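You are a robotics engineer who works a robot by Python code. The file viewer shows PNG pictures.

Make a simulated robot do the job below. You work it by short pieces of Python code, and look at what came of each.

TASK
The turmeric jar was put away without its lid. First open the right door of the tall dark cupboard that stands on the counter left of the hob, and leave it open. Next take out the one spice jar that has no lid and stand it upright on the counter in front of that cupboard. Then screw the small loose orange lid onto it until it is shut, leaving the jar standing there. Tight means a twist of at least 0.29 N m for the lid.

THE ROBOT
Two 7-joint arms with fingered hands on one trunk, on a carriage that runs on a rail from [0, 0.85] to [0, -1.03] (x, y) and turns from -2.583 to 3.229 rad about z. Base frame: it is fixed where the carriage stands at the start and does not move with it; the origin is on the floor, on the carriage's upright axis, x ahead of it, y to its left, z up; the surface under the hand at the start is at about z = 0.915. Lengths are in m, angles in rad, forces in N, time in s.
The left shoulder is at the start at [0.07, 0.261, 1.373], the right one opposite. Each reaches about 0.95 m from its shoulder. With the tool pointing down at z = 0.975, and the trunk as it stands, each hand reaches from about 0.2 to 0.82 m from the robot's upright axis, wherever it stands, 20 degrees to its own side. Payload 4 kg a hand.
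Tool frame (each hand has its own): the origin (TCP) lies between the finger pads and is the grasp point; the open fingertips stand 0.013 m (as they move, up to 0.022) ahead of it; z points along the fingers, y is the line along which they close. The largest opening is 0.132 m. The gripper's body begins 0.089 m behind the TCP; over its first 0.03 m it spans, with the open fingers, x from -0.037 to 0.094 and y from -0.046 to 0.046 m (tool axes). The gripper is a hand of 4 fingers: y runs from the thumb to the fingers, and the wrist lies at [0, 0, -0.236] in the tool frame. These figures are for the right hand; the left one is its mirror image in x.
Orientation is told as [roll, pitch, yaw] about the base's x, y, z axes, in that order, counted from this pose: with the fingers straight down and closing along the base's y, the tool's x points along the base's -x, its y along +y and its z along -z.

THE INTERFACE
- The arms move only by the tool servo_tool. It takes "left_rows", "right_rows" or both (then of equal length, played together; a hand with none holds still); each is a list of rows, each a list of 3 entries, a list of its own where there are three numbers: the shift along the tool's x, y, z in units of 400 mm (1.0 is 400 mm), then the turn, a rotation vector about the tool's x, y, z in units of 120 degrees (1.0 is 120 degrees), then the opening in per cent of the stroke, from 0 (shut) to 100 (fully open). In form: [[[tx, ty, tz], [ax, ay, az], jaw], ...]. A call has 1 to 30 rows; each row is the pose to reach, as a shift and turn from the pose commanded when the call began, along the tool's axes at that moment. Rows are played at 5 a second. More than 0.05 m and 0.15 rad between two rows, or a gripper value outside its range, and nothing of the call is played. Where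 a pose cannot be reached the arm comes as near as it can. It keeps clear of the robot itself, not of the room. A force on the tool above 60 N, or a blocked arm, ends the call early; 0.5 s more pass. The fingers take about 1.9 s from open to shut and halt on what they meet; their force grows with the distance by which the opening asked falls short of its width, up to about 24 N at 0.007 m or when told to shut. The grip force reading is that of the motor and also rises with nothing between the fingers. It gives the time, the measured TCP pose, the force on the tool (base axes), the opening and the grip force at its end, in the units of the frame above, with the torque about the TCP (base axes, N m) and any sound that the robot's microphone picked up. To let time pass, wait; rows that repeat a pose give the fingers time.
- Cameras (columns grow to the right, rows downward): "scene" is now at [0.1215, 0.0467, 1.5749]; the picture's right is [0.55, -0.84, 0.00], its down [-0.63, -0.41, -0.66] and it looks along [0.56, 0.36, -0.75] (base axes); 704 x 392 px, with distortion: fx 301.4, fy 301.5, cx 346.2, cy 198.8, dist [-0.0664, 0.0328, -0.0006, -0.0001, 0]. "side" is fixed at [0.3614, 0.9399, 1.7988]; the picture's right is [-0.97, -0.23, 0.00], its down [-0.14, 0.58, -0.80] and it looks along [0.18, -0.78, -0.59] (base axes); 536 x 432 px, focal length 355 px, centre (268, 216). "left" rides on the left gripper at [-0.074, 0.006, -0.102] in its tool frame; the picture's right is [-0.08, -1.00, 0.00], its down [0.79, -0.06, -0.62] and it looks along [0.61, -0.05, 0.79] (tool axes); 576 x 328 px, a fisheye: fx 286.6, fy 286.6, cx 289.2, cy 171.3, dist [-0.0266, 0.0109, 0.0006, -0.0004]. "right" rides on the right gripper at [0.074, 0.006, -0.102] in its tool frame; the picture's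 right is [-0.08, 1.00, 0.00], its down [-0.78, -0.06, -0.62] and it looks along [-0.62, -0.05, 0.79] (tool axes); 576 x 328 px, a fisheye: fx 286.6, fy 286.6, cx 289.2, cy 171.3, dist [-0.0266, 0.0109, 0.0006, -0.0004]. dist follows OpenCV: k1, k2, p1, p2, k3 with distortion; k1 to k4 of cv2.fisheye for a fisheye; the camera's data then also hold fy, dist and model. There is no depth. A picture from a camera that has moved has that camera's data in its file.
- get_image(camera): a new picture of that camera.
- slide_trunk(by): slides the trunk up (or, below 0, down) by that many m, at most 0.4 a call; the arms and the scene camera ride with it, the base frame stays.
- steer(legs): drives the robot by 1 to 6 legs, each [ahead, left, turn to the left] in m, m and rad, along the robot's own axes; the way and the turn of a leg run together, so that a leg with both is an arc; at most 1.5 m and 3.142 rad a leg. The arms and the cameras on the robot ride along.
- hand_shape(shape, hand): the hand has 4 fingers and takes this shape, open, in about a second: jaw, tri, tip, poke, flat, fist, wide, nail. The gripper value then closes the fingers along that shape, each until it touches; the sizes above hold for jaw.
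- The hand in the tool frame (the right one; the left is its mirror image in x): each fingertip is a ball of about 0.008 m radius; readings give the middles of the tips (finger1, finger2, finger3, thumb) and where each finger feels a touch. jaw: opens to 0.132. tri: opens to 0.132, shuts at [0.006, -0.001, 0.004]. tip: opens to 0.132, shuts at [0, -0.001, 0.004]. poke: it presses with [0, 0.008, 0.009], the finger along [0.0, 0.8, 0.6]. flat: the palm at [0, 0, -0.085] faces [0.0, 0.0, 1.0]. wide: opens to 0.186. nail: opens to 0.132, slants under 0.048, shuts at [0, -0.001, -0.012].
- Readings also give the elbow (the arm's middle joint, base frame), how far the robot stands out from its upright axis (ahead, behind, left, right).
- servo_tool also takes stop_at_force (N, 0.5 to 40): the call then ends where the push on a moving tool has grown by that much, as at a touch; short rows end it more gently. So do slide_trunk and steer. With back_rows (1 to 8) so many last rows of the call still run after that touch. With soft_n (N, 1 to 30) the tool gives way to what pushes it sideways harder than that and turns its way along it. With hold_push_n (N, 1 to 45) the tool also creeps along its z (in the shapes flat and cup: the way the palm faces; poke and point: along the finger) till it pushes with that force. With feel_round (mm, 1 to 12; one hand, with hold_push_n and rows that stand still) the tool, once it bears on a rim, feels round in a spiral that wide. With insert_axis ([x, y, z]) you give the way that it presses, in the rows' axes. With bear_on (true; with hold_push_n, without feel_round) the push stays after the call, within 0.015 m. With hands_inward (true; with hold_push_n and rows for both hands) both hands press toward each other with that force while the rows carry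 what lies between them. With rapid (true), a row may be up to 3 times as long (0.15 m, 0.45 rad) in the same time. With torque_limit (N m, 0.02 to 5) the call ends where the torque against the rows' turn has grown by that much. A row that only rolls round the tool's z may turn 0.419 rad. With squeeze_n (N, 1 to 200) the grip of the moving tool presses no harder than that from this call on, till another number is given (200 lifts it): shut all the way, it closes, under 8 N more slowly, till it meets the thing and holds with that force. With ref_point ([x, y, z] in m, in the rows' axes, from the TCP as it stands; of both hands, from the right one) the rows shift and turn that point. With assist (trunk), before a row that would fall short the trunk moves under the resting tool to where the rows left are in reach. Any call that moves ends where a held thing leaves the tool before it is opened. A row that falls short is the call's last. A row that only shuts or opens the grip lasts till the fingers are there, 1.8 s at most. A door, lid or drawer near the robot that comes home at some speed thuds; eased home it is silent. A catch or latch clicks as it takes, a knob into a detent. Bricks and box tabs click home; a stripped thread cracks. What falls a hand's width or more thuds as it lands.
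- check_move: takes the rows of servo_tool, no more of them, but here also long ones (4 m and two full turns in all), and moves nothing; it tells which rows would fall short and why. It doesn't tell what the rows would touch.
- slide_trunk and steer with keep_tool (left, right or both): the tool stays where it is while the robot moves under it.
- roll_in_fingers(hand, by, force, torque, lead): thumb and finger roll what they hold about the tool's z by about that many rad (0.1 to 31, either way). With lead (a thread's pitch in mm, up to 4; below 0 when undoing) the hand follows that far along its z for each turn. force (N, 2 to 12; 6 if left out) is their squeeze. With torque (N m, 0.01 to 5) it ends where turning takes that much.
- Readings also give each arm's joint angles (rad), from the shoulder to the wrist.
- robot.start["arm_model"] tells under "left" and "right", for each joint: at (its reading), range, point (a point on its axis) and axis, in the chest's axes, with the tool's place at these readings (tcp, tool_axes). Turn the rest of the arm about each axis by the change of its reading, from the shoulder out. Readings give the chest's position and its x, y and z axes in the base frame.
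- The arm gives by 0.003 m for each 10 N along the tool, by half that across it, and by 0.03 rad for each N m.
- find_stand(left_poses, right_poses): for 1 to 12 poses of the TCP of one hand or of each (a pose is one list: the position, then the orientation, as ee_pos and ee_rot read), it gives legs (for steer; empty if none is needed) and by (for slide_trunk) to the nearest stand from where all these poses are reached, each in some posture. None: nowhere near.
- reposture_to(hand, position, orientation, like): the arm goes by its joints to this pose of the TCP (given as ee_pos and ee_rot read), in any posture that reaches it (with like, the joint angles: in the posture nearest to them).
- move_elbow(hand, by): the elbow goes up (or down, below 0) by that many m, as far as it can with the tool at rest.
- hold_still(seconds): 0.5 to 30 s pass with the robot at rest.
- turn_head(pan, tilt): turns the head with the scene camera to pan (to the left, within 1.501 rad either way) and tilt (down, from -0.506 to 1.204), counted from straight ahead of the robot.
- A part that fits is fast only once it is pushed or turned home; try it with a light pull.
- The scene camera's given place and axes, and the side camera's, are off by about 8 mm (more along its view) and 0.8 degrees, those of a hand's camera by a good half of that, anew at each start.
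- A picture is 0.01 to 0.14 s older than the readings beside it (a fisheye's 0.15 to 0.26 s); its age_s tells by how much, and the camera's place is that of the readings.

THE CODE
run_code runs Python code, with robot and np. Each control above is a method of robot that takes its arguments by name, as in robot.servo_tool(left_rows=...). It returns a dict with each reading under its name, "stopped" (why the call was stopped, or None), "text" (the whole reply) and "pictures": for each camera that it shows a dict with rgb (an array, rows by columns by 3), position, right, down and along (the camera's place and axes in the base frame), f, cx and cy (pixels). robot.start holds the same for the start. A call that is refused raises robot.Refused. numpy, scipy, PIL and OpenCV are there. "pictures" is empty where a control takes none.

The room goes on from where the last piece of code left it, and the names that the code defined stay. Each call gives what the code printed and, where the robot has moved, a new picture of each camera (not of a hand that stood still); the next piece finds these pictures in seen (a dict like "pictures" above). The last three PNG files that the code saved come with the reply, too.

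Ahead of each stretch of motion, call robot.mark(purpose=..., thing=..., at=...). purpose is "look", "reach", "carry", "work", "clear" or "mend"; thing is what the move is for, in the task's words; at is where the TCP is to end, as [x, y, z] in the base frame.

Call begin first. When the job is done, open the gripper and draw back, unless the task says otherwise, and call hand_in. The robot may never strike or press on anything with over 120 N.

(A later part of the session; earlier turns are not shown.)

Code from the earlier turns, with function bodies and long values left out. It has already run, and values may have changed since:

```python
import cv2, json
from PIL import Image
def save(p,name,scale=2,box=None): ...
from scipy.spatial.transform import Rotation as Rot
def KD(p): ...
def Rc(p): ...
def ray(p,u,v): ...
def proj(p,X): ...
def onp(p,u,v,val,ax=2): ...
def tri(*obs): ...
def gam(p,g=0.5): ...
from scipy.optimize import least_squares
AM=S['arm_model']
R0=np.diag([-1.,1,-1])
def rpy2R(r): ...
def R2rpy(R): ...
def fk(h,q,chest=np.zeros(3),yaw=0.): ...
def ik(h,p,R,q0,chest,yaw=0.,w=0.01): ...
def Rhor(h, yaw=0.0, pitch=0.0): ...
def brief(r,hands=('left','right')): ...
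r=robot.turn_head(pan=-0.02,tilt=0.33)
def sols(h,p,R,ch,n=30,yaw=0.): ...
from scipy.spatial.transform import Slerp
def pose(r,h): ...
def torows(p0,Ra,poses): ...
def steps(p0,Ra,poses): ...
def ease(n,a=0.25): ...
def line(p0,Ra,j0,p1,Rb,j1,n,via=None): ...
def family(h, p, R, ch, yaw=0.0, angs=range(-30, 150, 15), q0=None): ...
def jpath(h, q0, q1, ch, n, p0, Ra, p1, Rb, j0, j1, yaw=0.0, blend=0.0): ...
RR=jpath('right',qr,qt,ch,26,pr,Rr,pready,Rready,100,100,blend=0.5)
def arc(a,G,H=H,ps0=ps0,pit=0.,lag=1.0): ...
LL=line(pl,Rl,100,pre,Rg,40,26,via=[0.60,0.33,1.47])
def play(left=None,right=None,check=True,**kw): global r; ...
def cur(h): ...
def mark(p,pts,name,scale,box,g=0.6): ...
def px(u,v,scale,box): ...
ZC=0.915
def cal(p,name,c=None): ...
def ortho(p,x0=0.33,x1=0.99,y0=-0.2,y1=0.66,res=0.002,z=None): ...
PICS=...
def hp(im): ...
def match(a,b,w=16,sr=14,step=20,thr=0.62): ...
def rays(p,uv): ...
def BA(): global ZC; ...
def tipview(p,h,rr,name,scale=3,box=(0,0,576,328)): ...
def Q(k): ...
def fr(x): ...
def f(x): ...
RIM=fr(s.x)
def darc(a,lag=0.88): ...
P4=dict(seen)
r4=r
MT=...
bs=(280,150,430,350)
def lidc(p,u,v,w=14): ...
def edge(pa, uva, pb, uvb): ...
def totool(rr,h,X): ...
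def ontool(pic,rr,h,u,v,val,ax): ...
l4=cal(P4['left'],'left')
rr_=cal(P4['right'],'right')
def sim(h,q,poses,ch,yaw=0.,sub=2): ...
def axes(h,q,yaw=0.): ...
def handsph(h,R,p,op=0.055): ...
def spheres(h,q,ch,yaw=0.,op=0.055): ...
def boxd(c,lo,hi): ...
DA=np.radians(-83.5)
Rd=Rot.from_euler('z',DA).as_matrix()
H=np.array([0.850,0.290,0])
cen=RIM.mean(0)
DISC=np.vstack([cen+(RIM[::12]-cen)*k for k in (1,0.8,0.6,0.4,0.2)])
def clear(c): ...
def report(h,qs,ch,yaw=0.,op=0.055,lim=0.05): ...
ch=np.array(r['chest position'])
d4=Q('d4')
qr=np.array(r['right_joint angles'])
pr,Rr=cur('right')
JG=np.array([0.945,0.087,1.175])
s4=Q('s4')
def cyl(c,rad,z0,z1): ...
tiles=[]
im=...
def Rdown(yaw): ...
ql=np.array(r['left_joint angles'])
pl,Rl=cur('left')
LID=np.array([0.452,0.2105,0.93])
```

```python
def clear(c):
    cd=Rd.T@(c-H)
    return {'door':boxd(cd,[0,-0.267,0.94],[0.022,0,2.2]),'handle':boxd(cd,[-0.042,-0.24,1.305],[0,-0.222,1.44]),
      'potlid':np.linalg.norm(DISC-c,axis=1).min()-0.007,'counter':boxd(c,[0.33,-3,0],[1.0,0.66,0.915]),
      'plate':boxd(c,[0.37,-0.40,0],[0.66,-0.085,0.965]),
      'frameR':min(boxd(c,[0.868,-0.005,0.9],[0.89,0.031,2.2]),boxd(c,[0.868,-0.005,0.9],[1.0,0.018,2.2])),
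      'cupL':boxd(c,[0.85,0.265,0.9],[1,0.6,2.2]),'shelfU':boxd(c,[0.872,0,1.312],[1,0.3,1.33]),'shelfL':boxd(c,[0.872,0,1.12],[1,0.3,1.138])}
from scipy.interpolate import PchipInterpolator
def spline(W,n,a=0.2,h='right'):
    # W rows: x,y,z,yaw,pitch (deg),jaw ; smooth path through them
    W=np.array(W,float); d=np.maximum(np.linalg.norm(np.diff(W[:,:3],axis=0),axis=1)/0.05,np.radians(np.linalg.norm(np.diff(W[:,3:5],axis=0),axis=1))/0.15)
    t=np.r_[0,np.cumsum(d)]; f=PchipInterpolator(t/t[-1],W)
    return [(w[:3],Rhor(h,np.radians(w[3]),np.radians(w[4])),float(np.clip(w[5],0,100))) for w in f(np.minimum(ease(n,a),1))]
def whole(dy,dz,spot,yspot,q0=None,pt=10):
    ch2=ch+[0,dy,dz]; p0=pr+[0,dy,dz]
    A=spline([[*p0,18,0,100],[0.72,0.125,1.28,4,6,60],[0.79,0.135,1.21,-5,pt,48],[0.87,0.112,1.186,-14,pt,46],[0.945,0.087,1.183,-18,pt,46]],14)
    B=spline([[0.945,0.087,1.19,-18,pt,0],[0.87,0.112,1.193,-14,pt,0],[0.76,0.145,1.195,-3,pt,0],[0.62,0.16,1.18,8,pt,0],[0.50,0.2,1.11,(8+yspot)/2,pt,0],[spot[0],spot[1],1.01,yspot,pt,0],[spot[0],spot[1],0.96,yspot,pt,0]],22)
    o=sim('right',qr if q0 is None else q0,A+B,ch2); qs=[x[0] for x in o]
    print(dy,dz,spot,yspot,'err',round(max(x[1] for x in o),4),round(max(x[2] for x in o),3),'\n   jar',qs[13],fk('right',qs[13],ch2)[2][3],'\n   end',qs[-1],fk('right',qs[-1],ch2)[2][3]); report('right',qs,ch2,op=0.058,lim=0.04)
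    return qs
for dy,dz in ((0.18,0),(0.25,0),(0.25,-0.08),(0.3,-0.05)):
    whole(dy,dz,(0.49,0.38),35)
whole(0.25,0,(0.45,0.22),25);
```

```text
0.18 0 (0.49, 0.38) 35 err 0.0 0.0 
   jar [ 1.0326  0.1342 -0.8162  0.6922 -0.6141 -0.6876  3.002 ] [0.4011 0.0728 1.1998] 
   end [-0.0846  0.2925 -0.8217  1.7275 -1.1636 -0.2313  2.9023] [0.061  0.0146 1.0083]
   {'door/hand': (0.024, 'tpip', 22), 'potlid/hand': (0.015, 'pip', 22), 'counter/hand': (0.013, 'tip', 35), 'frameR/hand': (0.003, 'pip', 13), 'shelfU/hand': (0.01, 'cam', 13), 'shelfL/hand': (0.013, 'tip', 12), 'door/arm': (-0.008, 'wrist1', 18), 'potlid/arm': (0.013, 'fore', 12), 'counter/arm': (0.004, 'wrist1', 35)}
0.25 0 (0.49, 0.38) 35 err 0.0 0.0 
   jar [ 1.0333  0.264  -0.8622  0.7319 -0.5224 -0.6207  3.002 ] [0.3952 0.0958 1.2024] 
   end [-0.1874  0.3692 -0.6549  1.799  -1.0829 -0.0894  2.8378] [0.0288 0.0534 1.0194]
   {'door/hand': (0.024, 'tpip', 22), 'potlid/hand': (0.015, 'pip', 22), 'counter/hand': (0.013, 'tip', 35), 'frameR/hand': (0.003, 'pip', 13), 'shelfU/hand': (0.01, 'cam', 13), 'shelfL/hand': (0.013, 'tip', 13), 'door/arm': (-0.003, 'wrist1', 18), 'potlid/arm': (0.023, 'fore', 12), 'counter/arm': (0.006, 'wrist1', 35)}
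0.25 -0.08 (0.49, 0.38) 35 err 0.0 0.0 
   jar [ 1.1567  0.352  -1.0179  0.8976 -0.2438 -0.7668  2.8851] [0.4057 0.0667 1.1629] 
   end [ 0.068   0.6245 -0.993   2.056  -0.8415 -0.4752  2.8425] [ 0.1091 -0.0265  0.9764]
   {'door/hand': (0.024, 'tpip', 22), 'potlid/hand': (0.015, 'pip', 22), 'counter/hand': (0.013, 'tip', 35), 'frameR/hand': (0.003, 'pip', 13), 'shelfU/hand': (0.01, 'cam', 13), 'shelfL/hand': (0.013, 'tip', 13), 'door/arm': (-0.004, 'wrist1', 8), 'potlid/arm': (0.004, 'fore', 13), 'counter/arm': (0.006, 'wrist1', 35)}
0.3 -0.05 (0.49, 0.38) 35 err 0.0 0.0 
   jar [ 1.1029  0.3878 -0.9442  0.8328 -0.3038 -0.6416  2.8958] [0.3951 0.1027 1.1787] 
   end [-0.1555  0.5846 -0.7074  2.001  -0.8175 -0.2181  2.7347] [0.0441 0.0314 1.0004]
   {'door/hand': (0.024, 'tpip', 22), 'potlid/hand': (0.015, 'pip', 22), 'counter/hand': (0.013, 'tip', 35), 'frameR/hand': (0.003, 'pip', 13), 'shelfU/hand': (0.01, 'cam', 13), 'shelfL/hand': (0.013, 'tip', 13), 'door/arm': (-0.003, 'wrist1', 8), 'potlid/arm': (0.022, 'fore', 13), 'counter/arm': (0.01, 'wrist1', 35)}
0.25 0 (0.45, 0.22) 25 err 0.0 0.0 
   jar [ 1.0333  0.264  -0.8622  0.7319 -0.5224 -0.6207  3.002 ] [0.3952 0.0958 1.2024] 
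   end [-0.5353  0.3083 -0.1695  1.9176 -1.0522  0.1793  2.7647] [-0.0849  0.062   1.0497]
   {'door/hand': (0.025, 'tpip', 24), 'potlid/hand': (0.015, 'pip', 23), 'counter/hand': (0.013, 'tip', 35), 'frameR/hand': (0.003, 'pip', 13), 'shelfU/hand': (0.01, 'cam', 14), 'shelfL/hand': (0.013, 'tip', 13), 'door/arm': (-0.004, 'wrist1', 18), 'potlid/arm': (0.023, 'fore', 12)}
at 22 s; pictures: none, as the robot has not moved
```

```python
def whole(dy,dz,spot,yspot,q0=None,pt=10,show=False):
    ch2=ch+[0,dy,dz]; p0=pr+[0,dy,dz]
    A=spline([[*p0,18,0,100],[0.73,0.10,1.30,2,6,60],[0.81,0.118,1.225,-4,pt,46],[0.875,0.110,1.187,-13,pt,44],[0.942,0.089,1.183,-21,pt,44]],14)
    B=spline([[0.942,0.089,1.19,-21,pt,0],[0.875,0.110,1.193,-13,pt,0],[0.80,0.125,1.22,-2,pt,0],[0.66,0.135,1.255,10,pt,0],[0.52,0.17,1.19,(10+yspot)/2,pt,0],[spot[0],spot[1]-0.04,1.03,yspot,pt,0],[spot[0],spot[1],0.96,yspot,pt,0]],22)
    o=sim('right',qr if q0 is None else q0,A+B,ch2); qs=[x[0] for x in o]
    print(dy,dz,spot,yspot,'err',round(max(x[1] for x in o),4),round(max(x[2] for x in o),3),'\n   jar',qs[13],fk('right',qs[13],ch2)[2][3],'\n   end',qs[-1],fk('right',qs[-1],ch2)[2][3]); report('right',qs,ch2,op=0.058,lim=0.04)
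    if show:
        for q in qs[::2]: print(q,fk('right',q,ch2)[2][3],[s[0] for s in spheres('right',q,ch2) if s[2]=='wrist1'][0])
    return qs
whole(0.2,0,(0.48,0.36),35);whole(0.25,0,(0.48,0.36),45,show=True);whole(0.25,-0.05,(0.48,0.36),25);whole(0.25,-0.05,(0.46,0.21),35);
print('counter family'); family('right',np.array([0.48,0.36,0.96]),Rhor('right',np.radians(45),np.radians(10)),ch+[0,0.25,0],angs=range(-15,130,20))
```

```text
0.2 0 (0.48, 0.36) 35 err 0.0001 0.0 
   jar [ 1.0264  0.1292 -0.7698  0.681  -0.652  -0.7155  3.002 ] [0.4006 0.0937 1.1987] 
   end [-0.2239  0.2708 -0.6847  1.8232 -0.85   -0.1366  2.4971] [0.0132 0.0395 1.0116]
   {'potlid/hand': (0.039, 'pip', 21), 'counter/hand': (0.013, 'tip', 35), 'frameR/hand': (0.008, 'pip', 13), 'shelfU/hand': (0.011, 'cam', 13), 'shelfL/hand': (0.013, 'tip', 12), 'door/arm': (0.003, 'wrist1', 16), 'potlid/arm': (0.021, 'fore', 12), 'counter/arm': (0.029, 'wrist1', 35)}
0.25 0 (0.48, 0.36) 45 err 0.0 0.0 
   jar [ 1.0269  0.225  -0.8116  0.7132 -0.5766 -0.6719  3.002 ] [0.3967 0.1091 1.2001] 
   end [-0.1428  0.527  -0.7131  1.8427 -0.685   0.025   2.5445] [0.0466 0.0004 1.0398]
   {'potlid/hand': (0.039, 'pip', 21), 'counter/hand': (0.013, 'tip', 35), 'frameR/hand': (0.008, 'pip', 13), 'shelfU/hand': (0.011, 'cam', 13), 'shelfL/hand': (0.013, 'tip', 12), 'door/arm': (0.006, 'wrist1', 16), 'potlid/arm': (0.028, 'fore', 12), 'counter/arm': (0.007, 'wrist1', 35)}
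[ 0.516   1.3318 -0.5953  2.244  -0.047  -0.5127  2.967 ] [ 0.145  -0.1878  1.2934] [0.3983 0.0261 1.3087]
[ 0.6758  1.1301 -0.7495  2.1702 -0.0256 -0.7401  2.8274] [ 0.1998 -0.1579  1.2474] [0.4345 0.0729 1.2905]
[ 0.7506  0.9366 -0.8345  2.0137 -0.0844 -0.8696  2.7781] [ 0.2492 -0.1163  1.2114] [0.4832 0.1133 1.2635]
[ 0.7889  0.7859 -0.8873  1.8252 -0.1345 -0.8881  2.7665] [ 0.2834 -0.0764  1.1885] [0.5297 0.1421 1.2314]
[ 0.8169  0.6372 -0.9105  1.581  -0.2294 -0.8494  2.8025] [ 0.3127 -0.0317  1.1711] [0.5807 0.163  1.1936]
[ 0.8897  0.457  -0.919   1.2292 -0.378  -0.8155  2.908 ] [0.3507 0.028  1.1695] [0.6449 0.1818 1.1618]
[ 1.009   0.288  -0.8935  0.8304 -0.4958 -0.722   3.002 ] [0.3891 0.0877 1.1948] [0.7044 0.185  1.1572]
[ 0.9929  0.2586 -0.7992  0.8316 -0.5272 -0.7125  2.9328] [0.3889 0.0965 1.1906] [0.7068 0.1892 1.1649]
[ 0.8621  0.3859 -0.793   1.1906 -0.4116 -0.796   2.8078] [0.3532 0.0505 1.1588] [0.6545 0.1896 1.1694]
[ 0.7468  0.6032 -0.8088  1.6202 -0.218  -0.8356  2.6971] [ 0.3035 -0.0226  1.1523] [0.5718 0.1682 1.1953]
[ 0.6513  0.804  -0.7927  1.9546 -0.1039 -0.8691  2.6797] [ 0.2544 -0.0828  1.1671] [0.4903 0.1443 1.2214]
[ 0.5172  0.9965 -0.7411  2.2139 -0.0674 -0.8414  2.7255] [ 0.1994 -0.1313  1.1922] [0.413  0.1193 1.2342]
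[ 0.1721  1.1764 -0.5863  2.3734 -0.2236 -0.6398  2.8638] [ 0.1234 -0.1673  1.2198] [0.3372 0.0864 1.2068]
[-0.1914  1.1609 -0.3869  2.382  -0.421  -0.4018  2.91  ] [ 0.0686 -0.167   1.2102] [0.2952 0.0711 1.1626]
[-0.1801  1.0492 -0.5053  2.3059 -0.5    -0.2476  2.8267] [ 0.0618 -0.1455  1.1716] [0.2873 0.0913 1.1136]
[-0.098   0.8937 -0.6909  2.1765 -0.5681 -0.1483  2.7275] [ 0.0701 -0.1078  1.122 ] [0.2864 0.135  1.0547]
[-0.0994  0.6963 -0.7495  2.006  -0.6409 -0.0737  2.637 ] [ 0.0635 -0.0526  1.0718] [0.2845 0.183  0.9943]
[-0.1349  0.5578 -0.7223  1.874  -0.6786  0.0044  2.5632] [ 0.0497 -0.0096  1.0449] [0.2817 0.2101 0.954 ]
0.25 -0.05 (0.48, 0.36) 25 err 0.0058 0.01 
   jar [ 1.1172  0.3083 -0.9946  0.8375 -0.3482 -0.7839  2.9612] [0.4042 0.0821 1.1785] 
   end [-0.0545  0.5576 -0.9352  1.9902 -1.0858 -0.5681  3.002 ] [ 0.071  -0.0057  0.9921]
   {'potlid/hand': (0.039, 'pip', 21), 'counter/hand': (0.013, 'tip', 35), 'frameR/hand': (0.008, 'pip', 13), 'shelfU/hand': (0.011, 'cam', 13), 'shelfL/hand': (0.013, 'tip', 13), 'door/arm': (0.008, 'wrist1', 16), 'potlid/arm': (0.016, 'fore', 12), 'counter/arm': (0.028, 'wrist1', 35)}
0.25 -0.05 (0.46, 0.21) 35 err 0.0001 0.0 
   jar [ 1.1172  0.3083 -0.9946  0.8375 -0.3482 -0.7839  2.9612] [0.4042 0.0821 1.1785] 
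   end [-0.4624  0.6675 -0.3011  2.0346 -0.7364  0.098   2.7077] [-0.0359 -0.0533  1.0418]
   {'counter/hand': (0.013, 'tip', 35), 'frameR/hand': (0.008, 'pip', 13), 'shelfU/hand': (0.011, 'cam', 13), 'shelfL/hand': (0.013, 'tip', 13), 'door/arm': (0.008, 'wrist1', 16), 'potlid/arm': (0.016, 'fore', 12)}
counter family
-15 [-0.32 -0.18  0.11  1.77 -1.82  0.92  3.1 ] [ 1.32 -0.92 -0.04] [False, True] [-0.02  0.23  1.01] 0.0
5 [-0.31  0.1  -0.14  1.76 -1.65  0.63 -3.11] [ 1.49 -0.63  0.03] [False, True] [-0.01  0.14  1.01] 0.0
25 [-0.23  0.37 -0.42  1.77 -1.39  0.31  3.14] [ 1.75 -0.31 -0.  ] [False, True] [0.02 0.05 1.02] 0.0
45 [-0.14  0.53 -0.73  1.86  2.58  0.   -0.71] [-0.56 -0.    2.43] [True, True] [ 0.07 -0.02  1.05] 6e-05
65 [ 0.16  0.78 -0.86  2.03  2.88  0.17 -0.68] [-0.26 -0.17  2.47] [False, True] [ 0.14 -0.07  1.1 ] 0.0
85 [ 0.57  0.87 -1.43  2.13  2.26  0.51  0.09] [-0.88 -0.51 -3.05] [True, False] [ 0.22 -0.09  1.15] 0.0
105 [ 0.98  0.81 -1.97  2.14  2.16  0.81  0.37] [-0.98 -0.81 -2.78] [True, True] [ 0.3  -0.07  1.2 ] 0.0
125 [-2.04  2.66 -2.29 -1.78 -1.07  1.01  0.73] [ 2.08 -1.01 -2.41] [False, False] [ 0.36 -0.02  1.25] 0.0
at 22 s; pictures: none, as the robot has not moved
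```

```python
s4=Q('s4'); print('door edge in scene',[onp(s4,*px(u,v,7,bs),0.585,0) for u,v in ((78,20),(133,20),(150,1380),(212,1380))])
def paths(p0,spot,yspot,pt=10):
    A=spline([[*p0,18,0,100],[0.73,0.095,1.31,4,6,60],[0.81,0.108,1.235,-2,pt,46],[0.875,0.099,1.189,-11,pt,44],[0.92,0.093,1.183,-18,pt,44],[0.942,0.089,1.183,-20,pt,44]],14)
    B=spline([[0.942,0.089,1.19,-20,pt,0],[0.92,0.093,1.191,-18,pt,0],[0.875,0.099,1.195,-11,pt,0],[0.80,0.115,1.23,0,pt,0],[0.66,0.13,1.26,10,pt,0],[0.52,0.17,1.19,(10+yspot)/2,pt,0],[spot[0],spot[1]-0.04,1.03,yspot,pt,0],[spot[0],spot[1],0.96,yspot,pt,0]],22)
    return A,B
def whole(dy,dz,spot,yspot,pt=10):
    ch2=ch+[0,dy,dz]; A,B=paths(pr+[0,dy,dz],spot,yspot,pt)
    o=sim('right',qr,A+B,ch2); qs=[x[0] for x in o]
    print(dy,dz,spot,yspot,'err',round(max(x[1] for x in o),4),round(max(x[2] for x in o),3),'end',qs[-1],fk('right',qs[-1],ch2)[2][3]); report('right',qs,ch2,op=0.058,lim=0.04)
    return qs
for a in ((0.25,0,(0.48,0.36),20),(0.28,0,(0.48,0.36),20),(0.28,0,(0.50,0.40),20),(0.28,0,(0.50,0.40),10),(0.28,-0.05,(0.50,0.40),20),(0.28,0,(0.46,0.21),5),(0.28,0,(0.48,0.33),12)): whole(*a)
```

```text
door edge in scene [array([0.585 , 0.2478, 1.5513]), array([0.585 , 0.2365, 1.5511]), array([0.585 , 0.2566, 1.1868]), array([0.585 , 0.2401, 1.1865])]
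0.25 0 (0.48, 0.36) 20 err 0.0001 0.0 end [-0.3311  0.2036 -0.5374  1.8174 -1.3985 -0.2224  3.002 ] [-0.0238  0.1104  1.0153]
   {'potlid/hand': (0.039, 'pip', 21), 'counter/hand': (0.013, 'tip', 35), 'frameR/hand': (0.007, 'pip', 13), 'shelfU/hand': (0.011, 'cam', 13), 'shelfL/hand': (0.013, 'tip', 13), 'door/arm': (0.016, 'wrist1', 15), 'potlid/arm': (0.024, 'fore', 10), 'counter/arm': (0.035, 'wrist1', 35)}
0.28 0 (0.48, 0.36) 20 err 0.0001 0.0 end [-0.3733  0.2099 -0.4442  1.8416 -1.3903 -0.1358  3.002 ] [-0.0371  0.1356  1.0199]
   {'potlid/hand': (0.039, 'pip', 21), 'counter/hand': (0.013, 'tip', 35), 'frameR/hand': (0.007, 'pip', 13), 'shelfU/hand': (0.011, 'cam', 13), 'shelfL/hand': (0.013, 'tip', 13), 'door/arm': (0.016, 'wrist1', 15), 'potlid/arm': (0.029, 'fore', 10), 'counter/arm': (0.035, 'wrist1', 35)}
0.28 0 (0.5, 0.4) 20 err 0.0 0.0 end [-0.2344  0.242  -0.6259  1.7773 -1.3319 -0.3084  3.002 ] [0.0101 0.1286 1.0102]
   {'counter/hand': (0.013, 'tip', 35), 'frameR/hand': (0.007, 'pip', 13), 'shelfU/hand': (0.011, 'cam', 13), 'shelfL/hand': (0.013, 'tip', 13), 'door/arm': (0.016, 'wrist1', 14), 'potlid/arm': (0.029, 'fore', 10), 'counter/arm': (0.016, 'wrist1', 35)}
0.28 0 (0.5, 0.4) 10 err 0.0005 0.002 end [-0.331   0.0176 -0.4965  1.7465 -1.5249 -0.3217  3.002 ] [-0.0246  0.2084  1.0107]
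   {'counter/hand': (0.013, 'tip', 35), 'frameR/hand': (0.007, 'pip', 13), 'shelfU/hand': (0.011, 'cam', 13), 'shelfL/hand': (0.013, 'tip', 13), 'door/arm': (0.016, 'wrist1', 14), 'potlid/arm': (0.029, 'fore', 10), 'counter/arm': (0.025, 'wrist1', 35)}
0.28 -0.05 (0.5, 0.4) 20 err 0.0031 0.005 end [-0.0135  0.4722 -0.9576  1.9431 -1.0719 -0.668   2.9656] [0.0838 0.0534 0.9785]
   {'counter/hand': (0.013, 'tip', 35), 'frameR/hand': (0.007, 'pip', 13), 'shelfU/hand': (0.011, 'cam', 13), 'shelfL/hand': (0.013, 'tip', 13), 'door/arm': (0.013, 'wrist1', 14), 'potlid/arm': (0.021, 'fore', 12), 'counter/arm': (0.017, 'wrist1', 35)}
0.28 0 (0.46, 0.21) 5 err 0.0001 0.0 end [-0.561  -0.0362 -0.0002  1.9232 -1.2779  0.1036  2.798 ] [-0.1011  0.2135  1.0402]
   {'door/hand': (0.039, 'ttip', 25), 'counter/hand': (0.013, 'tip', 35), 'frameR/hand': (0.007, 'pip', 13), 'shelfU/hand': (0.011, 'cam', 13), 'shelfL/hand': (0.013, 'tip', 13), 'door/arm': (0.016, 'wrist1', 15), 'potlid/arm': (0.029, 'fore', 10)}
0.28 0 (0.48, 0.33) 12 err 0.0004 0.002 end [-0.4635  0.0163 -0.2635  1.8535 -1.5265 -0.0515  3.002 ] [-0.0691  0.2021  1.0253]
   {'potlid/hand': (0.039, 'pip', 21), 'counter/hand': (0.013, 'tip', 35), 'frameR/hand': (0.007, 'pip', 13), 'shelfU/hand': (0.011, 'cam', 13), 'shelfL/hand': (0.013, 'tip', 13), 'door/arm': (0.016, 'wrist1', 15), 'potlid/arm': (0.029, 'fore', 10)}
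at 22 s; pictures: none, as the robot has not moved
```

```python
LID=np.array([0.452,0.2105,0.9205]); ch=np.array(r['chest position'])
def swiv(h,p,R,e,qi,ch):
    def f(q):
        x,B,pts=fk(h,q,ch); return np.r_[(x-p)*3,Rot.from_matrix(B@R.T).as_rotvec(),0.05*(pts[3]-e)]
    rg=np.array(AM[h]['range']); s=least_squares(f,np.clip(qi,rg[:,0]+.01,rg[:,1]-.01),bounds=(rg[:,0],rg[:,1])); return ik(h,p,R,s.x,ch)
for e,qi in (([0.2,0.5,1.0],[0.3,0.3,-0.5,1.9,-2.5,1.7,0]),([0.28,0.58,1.12],[0.8,0.6,-1,1.9,-2.,1.5,0]),([0.36,0.58,1.25],[1.2,0.5,-1.6,1.9,-1.6,1.3,0]),([0.42,0.5,1.38],[1.6,0.3,-2.2,1.9,-1.2,1.0,0])):
    q,e1,e2=swiv('left',LID+[0,0,0.01],Rdown(np.radians(60)),np.array(e),np.array(qi,float),ch); print(q,round(e1,4),fk('left',q,ch)[2][3]); report('left',[q],ch)
```

```text
[ 0.4799  0.1121 -0.6735  1.7151 -2.7265  2.0071  0.2443] 0.0 [0.264  0.4644 1.0531]
   {'counter/hand': (0.002, 'tip', 0), 'door/arm': (0.035, 'wrist1', 0)}
[ 0.7353  0.2699 -1.0299  1.6529 -2.3715  1.8068  0.5306] 0.0 [0.328  0.5156 1.1114]
   {'counter/hand': (0.002, 'tip', 0), 'door/arm': (0.024, 'wrist1', 0)}
[ 1.1545  0.3323 -1.5937  1.6054 -1.9725  1.4308  0.7828] 0.0 [0.4016 0.5341 1.225 ]
   {'counter/hand': (0.002, 'tip', 0), 'door/arm': (0.02, 'wrist1', 0)}
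[ 1.5945  0.1657 -2.2093  1.5887 -1.5548  0.9359  0.8865] 0.0 [0.4424 0.4787 1.3624]
   {'counter/hand': (0.002, 'tip', 0), 'door/arm': (0.019, 'wrist1', 0)}
at 22 s; pictures: none, as the robot has not moved
```

```python
ql=np.array(r['left_joint angles']); pl,Rl=cur('left')
hov=np.array([0.445,0.215,1.00]); Rh=Rdown(np.radians(65))
qh,e1,e2=swiv('left',hov,Rh,np.array([0.34,0.58,1.25]),np.array([1.15,0.4,-1.6,1.8,-2,1.4,0.8]),ch); print(qh,e1)
back=pl-0.055*Rl[:,2]+[-0.01,0,0]
qb=sim('left',ql,[(back,Rl,40)],ch)[-1][0]
J=jpath('left',qb,qh,ch,100,back,Rl,hov,Rh,40,46)
for p,R,j in J[::10]: print(p,R[:,2],R[:,0])
def resample(p0,Ra,j0,poses,n,a=0.15,smooth=0):
    ps=np.array([p0]+[x[0] for x in poses]); Rs=Rot.from_matrix([Ra]+[x[1] for x in poses]); js=np.array([j0]+[x[2] for x in poses],float)
    c=np.r_[0,np.cumsum(np.maximum(np.linalg.norm(np.diff(ps,axis=0),axis=1)/0.05,(Rs[:-1].inv()*Rs[1:]).magnitude()/0.15)+1e-6)]
    sl=Slerp(c,Rs); print('min rows',round(c[-1],1))
    return [(np.array([np.interp(s,c,ps[:,k]) for k in range(3)]),sl(s).as_matrix(),float(np.interp(s,c,js))) for s in np.minimum(ease(n,a)*c[-1],c[-1])]
tau=np.linspace(0,1,100); bump=np.array([-0.03,0.05,0])
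J=[(p+bump*np.sin(np.pi*t)**1,R,j) for (p,R,j),t in zip(J,tau)]
L=resample(pl,Rl,38,[(back,Rl,40)]+J,30,0.1); print(steps(pl,Rl,L))
o=sim('left',ql,L+[(LID+[0,0,0.005],Rh,46)],ch); print(o[-1],max(x[1] for x in o)); report('left',[x[0] for x in o[2:]],ch,lim=0.06)
print(robot.check_move(left_rows=torows(pl,Rl,L))['text'])
```

```text
[ 1.1442  0.3599 -1.4121  1.7307 -1.9638  1.6324  0.8903] 4.4841432411099235e-09
[0.597  0.344  1.3867] [ 0.179  -0.9448 -0.2744] [-0.0544  0.2689 -0.9616]
[0.6313 0.3118 1.3696] [ 0.2946 -0.9248 -0.2406] [-0.1917  0.1894 -0.963 ]
[0.6717 0.2731 1.3346] [ 0.4533 -0.8616 -0.2284] [-0.3903  0.0385 -0.9199]
[0.6963 0.2455 1.2898] [ 0.5791 -0.7695 -0.2694] [-0.5556 -0.1306 -0.8211]
[0.7042 0.2264 1.237 ] [ 0.6599 -0.6591 -0.3608] [-0.6716 -0.3021 -0.6765]
[0.6939 0.2138 1.1796] [ 0.6838 -0.5394 -0.4915] [-0.7284 -0.4639 -0.5043]
[0.665  0.2061 1.1221] [ 0.6416 -0.4168 -0.6439] [-0.7237 -0.6072 -0.3281]
[0.6179 0.2027 1.07  ] [ 0.5294 -0.2953 -0.7953] [-0.6651 -0.7265 -0.173 ]
[0.5551 0.2036 1.029 ] [ 0.3508 -0.1759 -0.9198] [-0.5701 -0.8193 -0.0607]
[0.4817 0.2098 1.0046] [ 0.1209 -0.0575 -0.991 ] [-0.4662 -0.8847 -0.0056]
min rows 19.6
[0.0246 0.1053]
(array([ 1.3477,  0.2873, -1.8698,  1.586 , -1.8044,  1.2196,  0.9366]), np.float64(5.09557216898063e-06), np.float64(4.323068183380724e-06)) 2.0267335393639183e-05
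   {'door/hand': (-0.012, 'tpip', 16), 'handle/hand': (-0.012, 'tpip', 9), 'counter/hand': (-0.003, 'tip', 28), 'door/arm': (0.019, 'wrist1', 23), 'handle/arm': (0.033, 'wrist1', 19)}
every row is in reach
left fingertips at the last pose, as now bent (base frame): [[0.426, 0.249, 0.995], [0.415, 0.229, 0.994], [0.406, 0.208, 0.995], [0.476, 0.201, 0.997]]
at 22 s; pictures: scene, side
```

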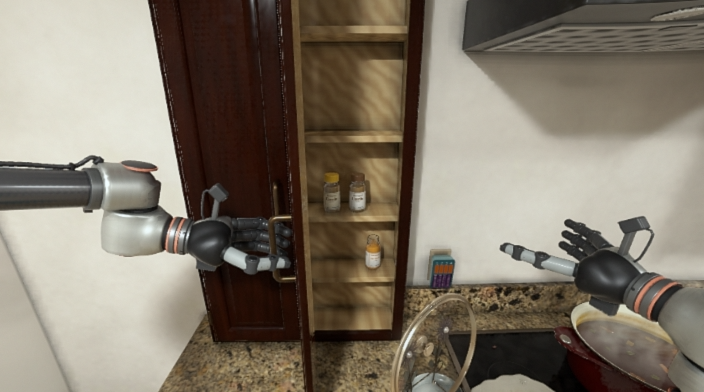

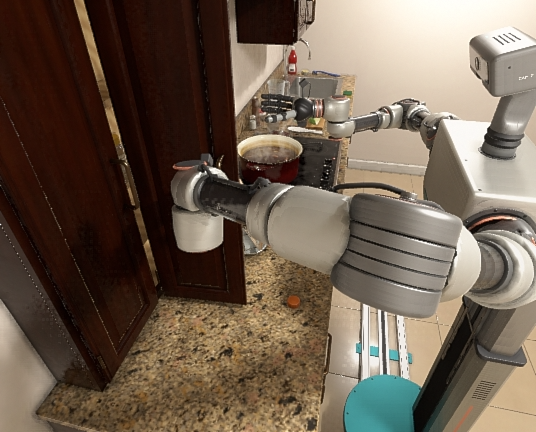

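```python
def bez(Pts,t):
    Pts=np.array(Pts,float)
    while len(Pts)>1: Pts=Pts[:-1]*(1-t)+Pts[1:]*t
    return Pts[0]
for ctrl,pw in (([[0.58,0.44,1.38],[0.50,0.36,1.2],[0.45,0.24,1.08]],1.0),([[0.585,0.46,1.36],[0.52,0.38,1.2],[0.45,0.24,1.08]],0.8),([[0.585,0.48,1.36],[0.54,0.42,1.15],[0.45,0.24,1.08]],0.7)):
    J0=jpath('left',ql,qh,ch,100,pl,Rl,hov,Rh,38,46)
    sl=Slerp(np.linspace(0,1,101),Rot.from_matrix([Rl]+[x[1] for x in J0]))
    J=[(bez([pl]+ctrl+[hov],t),sl(max(0,(t-0.05)/0.95)**pw).as_matrix(),38+8*t) for t in np.linspace(0.01,1,100)]
    L=resample(pl,Rl,38,J,26,0.12); print(steps(pl,Rl,L))
    o=sim('left',ql,L+[(LID+[0,0,0.005],Rh,46)],ch); print(o[-1],max(x[1] for x in o),'max dq',np.abs(np.diff([x[0] for x in o],axis=0)).max(0)); report('left',[x[0] for x in o[3:]],ch,lim=0.06); report('left',[x[0] for x in o[:3]],ch,lim=0.06)
    print(robot.check_move(left_rows=torows(pl,Rl,L))['text'].split('\n')[0])
    if pw==0.8: Lgo=L; print(np.array([x[0] for x in o[::2]]))
```

```text
min rows 19.0
[0.0252 0.1201]
(array([ 1.4578,  0.241 , -2.0249,  1.5821, -1.7001,  1.0941,  0.9618]), np.float64(5.04790441027842e-06), np.float64(3.882616614219255e-06)) 2.7250650860503878e-05 max dq [0.1237 0.0822 0.1062 0.1327 0.1086 0.1467 0.1218]
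   {'handle/hand': (0.046, 'tip', 0), 'counter/hand': (-0.003, 'tip', 23), 'door/arm': (0.019, 'wrist1', 23)}
   {'door/hand': (0.025, 'tip', 0), 'handle/hand': (0.015, 'tip', 0)}
every row is in reach
min rows 19.1
[0.0256 0.1202]
(array([ 1.5802,  0.1663, -2.2052,  1.5803, -1.5662,  0.9378,  0.9732]), np.float64(5.014519561341464e-06), np.float64(3.07584084908466e-06)) 0.004727494713263135 max dq [0.1368 0.0869 0.0789 0.1348 0.3311 0.1264 0.2479]
   {'handle/hand': (0.043, 'ttip', 0), 'counter/hand': (-0.003, 'tip', 23), 'door/arm': (0.019, 'wrist1', 23)}
   {'door/hand': (0.025, 'tip', 0), 'handle/hand': (0.016, 'tip', 0)}
left hand would fall short: row 10, 11, 12 (row 10: joint 3, 5 at its end (1 is at the shoulder); short by 0.016 m and 0.122 rad; another posture of the arm reaches the last pose; with assist the robot looks for a place from which the rows are in reach)
[[ 2.3502  0.7205 -2.4021  1.6297 -2.7308 -0.7634 -0.0672]
 [ 2.4096  0.8209 -2.4823  1.7165 -2.7086 -0.7123 -0.0325]
 [ 2.4828  0.8976 -2.5656  1.843  -2.6307 -0.5545  0.0499]
 [ 2.5184  1.0009 -2.5656  1.9922 -2.7013 -0.3371  0.2684]
 [ 2.5405  1.0554 -2.5656  2.1529 -2.8623 -0.0922  0.604 ]
 [ 2.5019  1.0459 -2.5656  2.2135 -2.5312  0.0905  0.4531]
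 [ 2.4279  1.0205 -2.494   2.2849 -2.4164  0.3001  0.5532]
 [ 2.275   0.9414 -2.3441  2.336  -2.3674  0.5398  0.7535]
 [ 2.1495  0.7901 -2.2421  2.328  -2.278   0.7215  0.9594]
 [ 2.0513  0.6166 -2.1882  2.2505 -2.1227  0.8253  1.1011]
 [ 1.9606  0.4608 -2.1654  2.1124 -1.911   0.8755  1.1394]
 [ 1.8547  0.3389 -2.1501  1.9306 -1.6724  0.9355  1.0776]
 [ 1.7445  0.2437 -2.1445  1.7513 -1.505   1.0085  1.0002]
 [ 1.5802  0.1663 -2.2052  1.5803 -1.5662  0.9378  0.9732]]
min rows 19.2
[0.0283 0.121 ]
(array([ 1.4498,  0.2449, -2.0134,  1.5823, -1.7081,  1.1036,  0.9604]), np.float64(5.050775257308216e-06), np.float64(3.92198821102645e-06)) 0.01418447603993406 max dq [0.3467 0.2242 0.2834 0.1325 1.2642 0.1618 1.4113]
   {'handle/hand': (0.039, 'ttip', 0), 'counter/hand': (-0.003, 'tip', 23), 'door/arm': (0.019, 'wrist1', 23)}
   {'door/hand': (0.025, 'tip', 0), 'handle/hand': (0.016, 'tip', 0)}
left hand would fall short: row 9, 10, 11, 12, 13, 14, 15, 16, 17 (row 9: joint 3, 5 at its end (1 is at the shoulder); short by 0.008 m and 0.07 rad; another posture of the arm reaches the last pose; with assist the robot looks for a place from which the rows are in reach)
at 22 s; pictures: scene, side
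```

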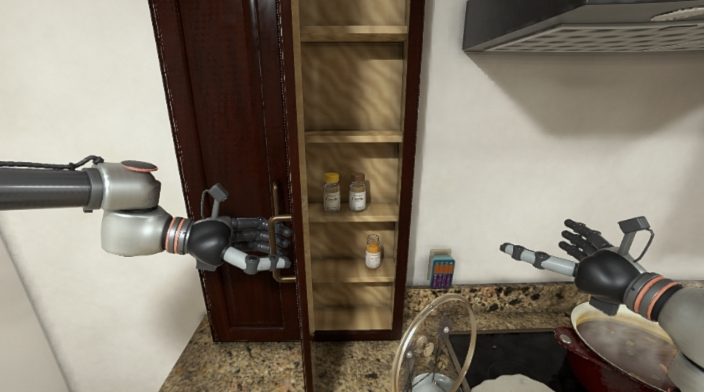

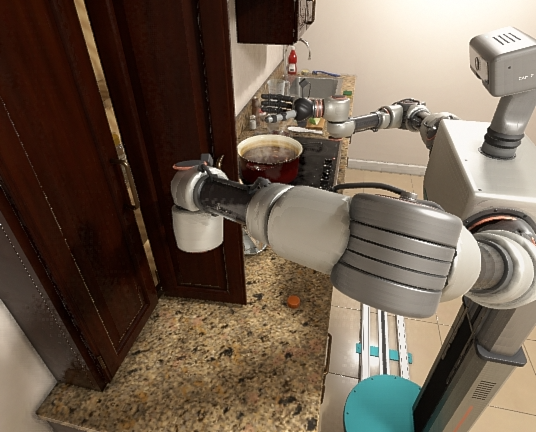

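```python
hov=np.array([0.448,0.213,0.985])
J0=jpath('left',ql,qh,ch,100,pl,Rl,hov,Rh,38,46)
sl=Slerp(np.linspace(0,1,101),Rot.from_matrix([Rl]+[x[1] for x in J0]))
ctrl=[[0.58,0.44,1.38],[0.50,0.36,1.2],[0.45,0.24,1.08]]
J=[(bez([pl]+ctrl+[hov],t),sl(max(0,(t-0.05)/0.95)).as_matrix(),38+6*t) for t in np.linspace(0.01,1,100)]
L=resample(pl,Rl,38,J,25,0.14); print(steps(pl,Rl,L))
robot.mark(purpose='reach',thing='small loose orange lid',at=[0.452,0.2105,0.921])
play(left=L)
P5=dict(seen) if 0 else None
```

```text
min rows 19.1
[0.0245 0.1273]
t 27.1 stopped None
left pos [0.4476, 0.2127, 0.9849] rot [-0.002, -0.006, 1.133] F [-0.4, 0.4, 0.1] T [0.01, -0.01, -0.01] open 0.0573 gf 0.1
   q [1.468, 0.307, -1.871, 1.682, -1.716, 1.257, 0.976] elbow [0.4313, 0.5274, 1.3266]
base [-0.0011, 0.1781, 0.002] chest [0.0014, 0.1806, 1.3744]
["left joints allow a turn about the tool's z of: [3.84, -2.094]"]
at 27 s; pictures: scene, left, side
```

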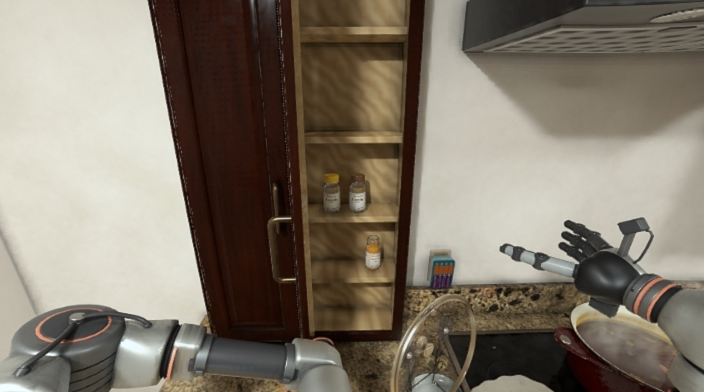

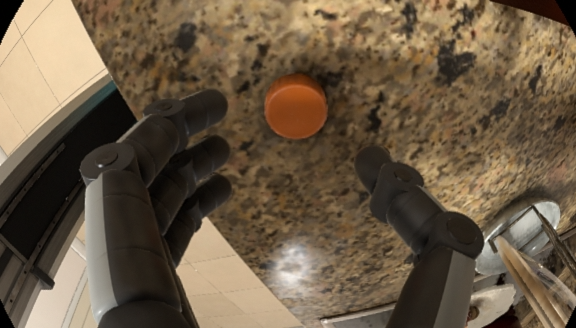

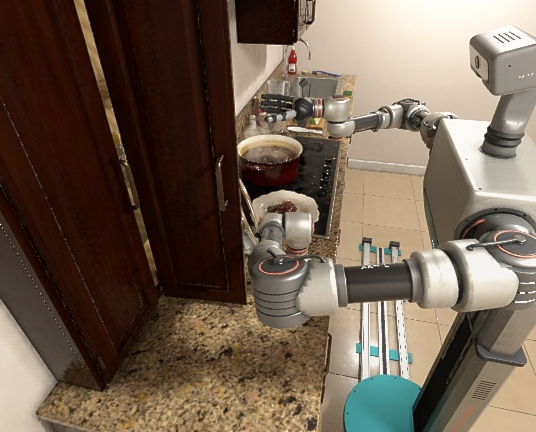

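```python
P5=dict(seen); r5=r
PICS['l5']=('left',P5['left'])
for a in ('s0','r0','r1','l4'):
    m=match(a,'l5',w=12,sr=6,step=10); print(a,len(m),np.median([x[4] for x in m],0)*2 if m else None); MT+=m
pts=BA()
def orange(p,u,v,w):
    u0,v0=max(0,int(u)-w),max(0,int(v)-w); im=p['rgb'][v0:v0+2*w,u0:u0+2*w].astype(float)
    m=((im[...,0]>1.6*im[...,1])&(im[...,0]>2.3*im[...,2])&(im[...,0]>35)).astype(np.uint8)
    n,lab=cv2.connectedComponents(m); k=np.argmax(np.bincount(lab[m>0])); c=max(cv2.findContours((lab==k).astype(np.uint8),cv2.RETR_EXTERNAL,cv2.CHAIN_APPROX_NONE)[0],key=len)[:,0]
    return c+[u0,v0]
def cylpts(c,rad,z0,z1,n=90):
    t=np.linspace(0,2*np.pi,n,endpoint=False); return np.vstack([np.c_[c[0]+rad*np.cos(t),c[1]+rad*np.sin(t),np.full(n,z)] for z in (z0,z1)])
def sil(q,Pw,C):
    uv=proj(q,Pw); hull=cv2.convexHull(uv.astype(np.float32))
    return np.array([cv2.pointPolygonTest(hull,(float(a),float(b)),True) for a,b in C])
C=orange(P5['left'],296,106,50); q=Q('l5')
s=least_squares(lambda x:sil(q,cylpts(x[:2],x[2],ZC,ZC+x[3]),C)-0.5,[0.452,0.2105,0.019,0.017],diff_step=1e-3,loss='soft_l1'); print(s.x,np.std(s.fun),ZC)
mark(q,cylpts(s.x[:2],s.x[2],ZC,ZC+s.x[3],40),'a.png',10,(246,56,346,156),0.7)
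tipview(P5['left'],'left',r,'b.png',5,(160,60,440,240))
```

```text
s0 126 [-0.0425  0.1338]
r0 109 [-2.581  -0.6013]
r1 115 [-0.0038  2.764 ]
l4 19 [ 1.1511 -1.8365]
cost 127.67890654175577 3428 zc 0.9141592117764631 0.0012721846806986587
scene [-0.007  -0.0059 -0.0035 -0.0062 -0.0031  0.004 ] [0.0016 0.0014 0.0016 0.0018 0.0022 0.0019]
side [-0.0003  0.0024  0.0053 -0.0012  0.0034  0.009 ] [0.0022 0.0018 0.0025 0.0012 0.0018 0.0013]
left [-0.0012 -0.0003 -0.001   0.0005  0.0033 -0.0026] [0.001  0.0009 0.0012 0.0017 0.002  0.0022]
right [ 0.0074  0.0031  0.0062 -0.0006 -0.0013 -0.0012] [0.0007 0.0007 0.0013 0.0015 0.0015 0.0019]
hb [0.8141 0.0584 1.3194] [0.2 0.5 0.6 1.1 0.3 0.4]
ht [0.8151 0.0583 1.4301] [0.6 0.6 0.2 0.4]
ftop [0.8504 0.0589 1.435 ] [0.1 0.2]
fbot [0.8497 0.0591 1.3141] [0.1 0.2]
pcL [0.8508 0.2404 0.9846] [0.4 0.6 0.2 0. ]
pcR [0.8496 0.0785 0.9869] [0.1 0.5 0.3 0.6]
hinge [0.851  0.2899 1.0257] [0.5 0.3 0.3]
fl1 [0.6568 0.0409 1.0862] [0.1 0.2 0.3 0.1]
fl2 [ 0.7284 -0.0659  1.0861] [0.1 0.6 0.4 0.3]
Lh [0.8172 0.3399 1.317 ] [0.2 0.2 0. ]
lid [0.4517 0.2103 0.9229] [0.3 0.2 0.6 0.5 1.1]
yl [0.929  0.2024 1.4205] [0.3 0.2]
bl [0.9287 0.1328 1.4204] [0.1 0.1]
txt [0.9236 0.0847 1.1743] [0.2 0.1]
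[0.4523 0.2106 0.0193 0.0179] 0.7690303254450072 0.9141592117764631
at 27 s; pictures: a.png, b.png
```

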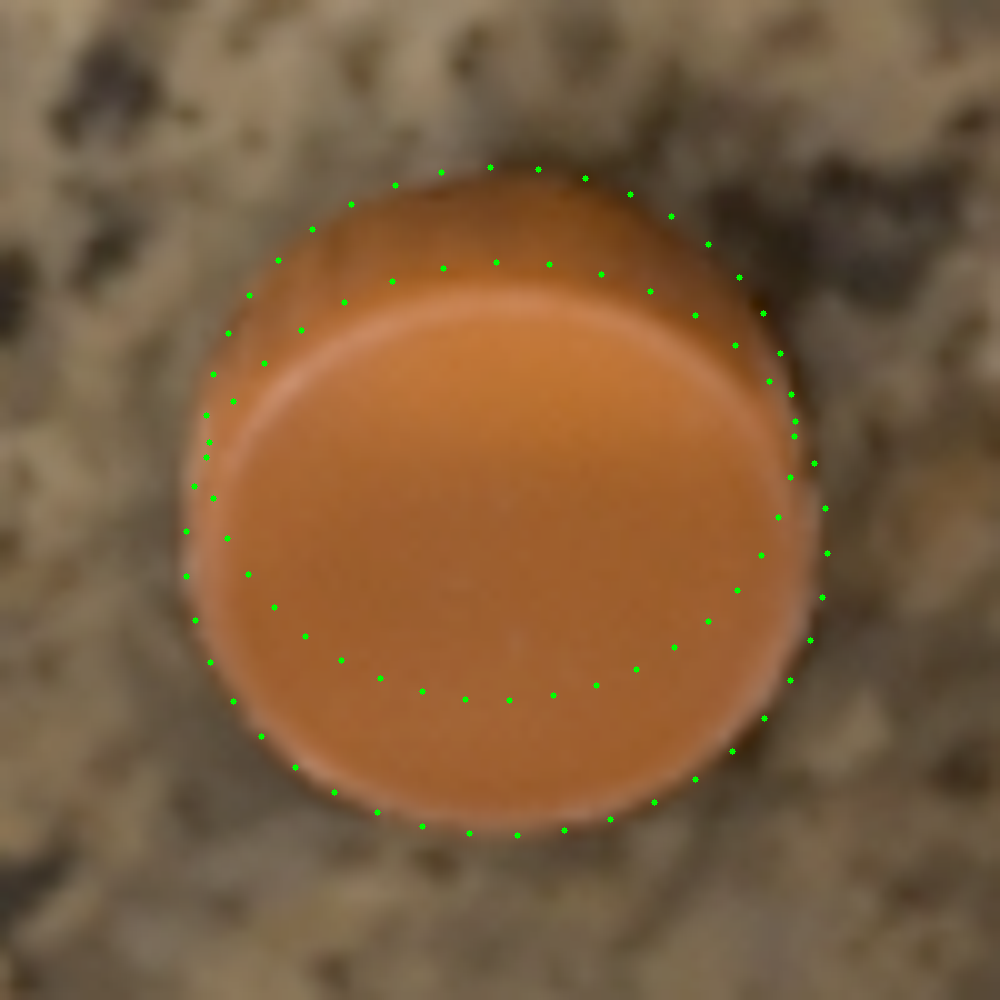

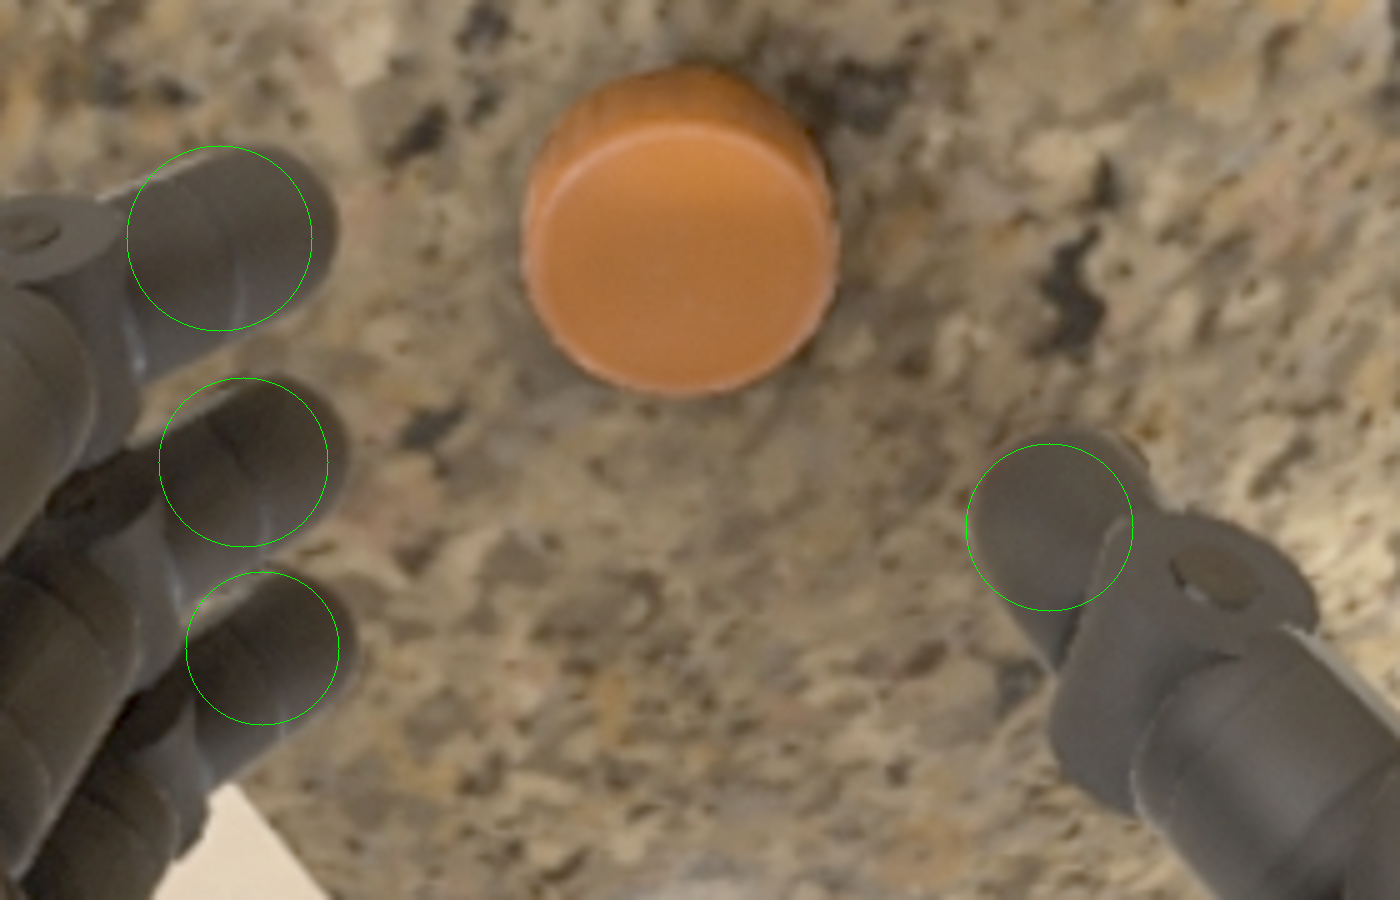

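```python
p0,Ra=cur('left')
LG=np.array([0.4523,0.2106,0.930])+0.001*Rh[:,1]
L=line(p0,Ra,44,LG,Rh,42,6,via=[LG[0],LG[1],0.96])+[(LG,Rh,0)]
play(left=L,squeeze_n=18)
def touch(h): print([l for l in r['text'].split('\n') if h+'_touch' in l or h+'_fingertips' in l])
touch('left')
```

```text
t 30.1 stopped None
left pos [0.4518, 0.2114, 0.9302] rot [-0.002, -0.006, 1.133] F [-0.7, 0.4, 0.1] T [-0.03, 0.02, -0.01] open 0.0316 gf 0.0
   q [1.379, 0.279, -1.908, 1.592, -1.78, 1.196, 0.948] elbow [0.4286, 0.5148, 1.2938]
base [-0.0011, 0.1781, 0.002] chest [0.0014, 0.1806, 1.3744]
["left joints allow a turn about the tool's z of: [3.84, -2.094]"]
['left_fingertips: [[-0.0233, 0.0169, 0.0047], [0.0003, 0.0259, 0.0064], [0.0228, 0.0171, 0.0052], [0.0003, -0.0306, 0.0033]]', 'left_touch: [-, [0.0008, 0.0209, 0.0105], -, [0.0002, -0.021, 0.0029]]']
at 30 s; pictures: scene, left, side
```

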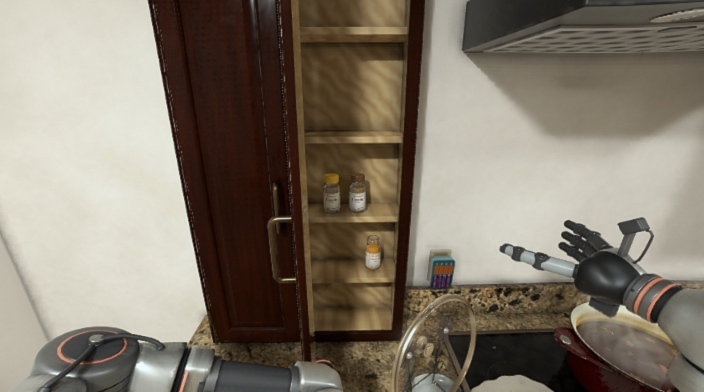

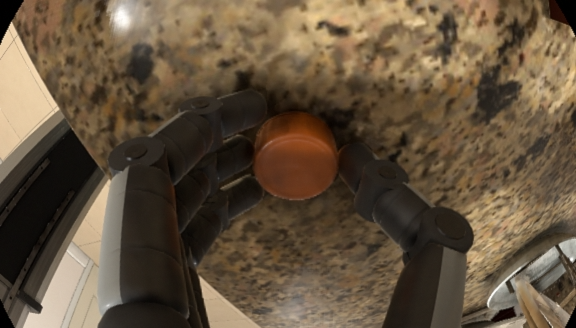

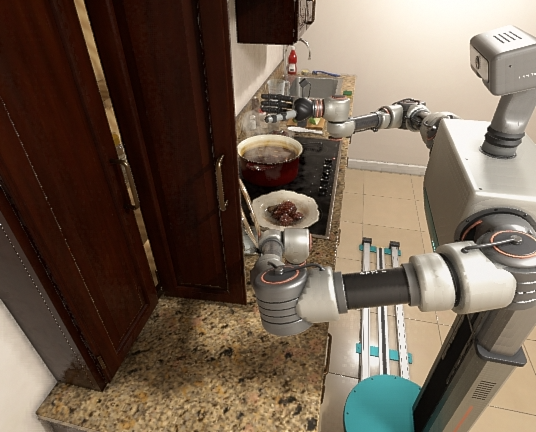

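```python
g=robot.get_image(camera='left'); print(g['text'])
mark(g['pictures']['left'],[],'a.png',5,(170,50,430,250),0.55)
```

```text
taken
at 30 s; pictures: a.png
```

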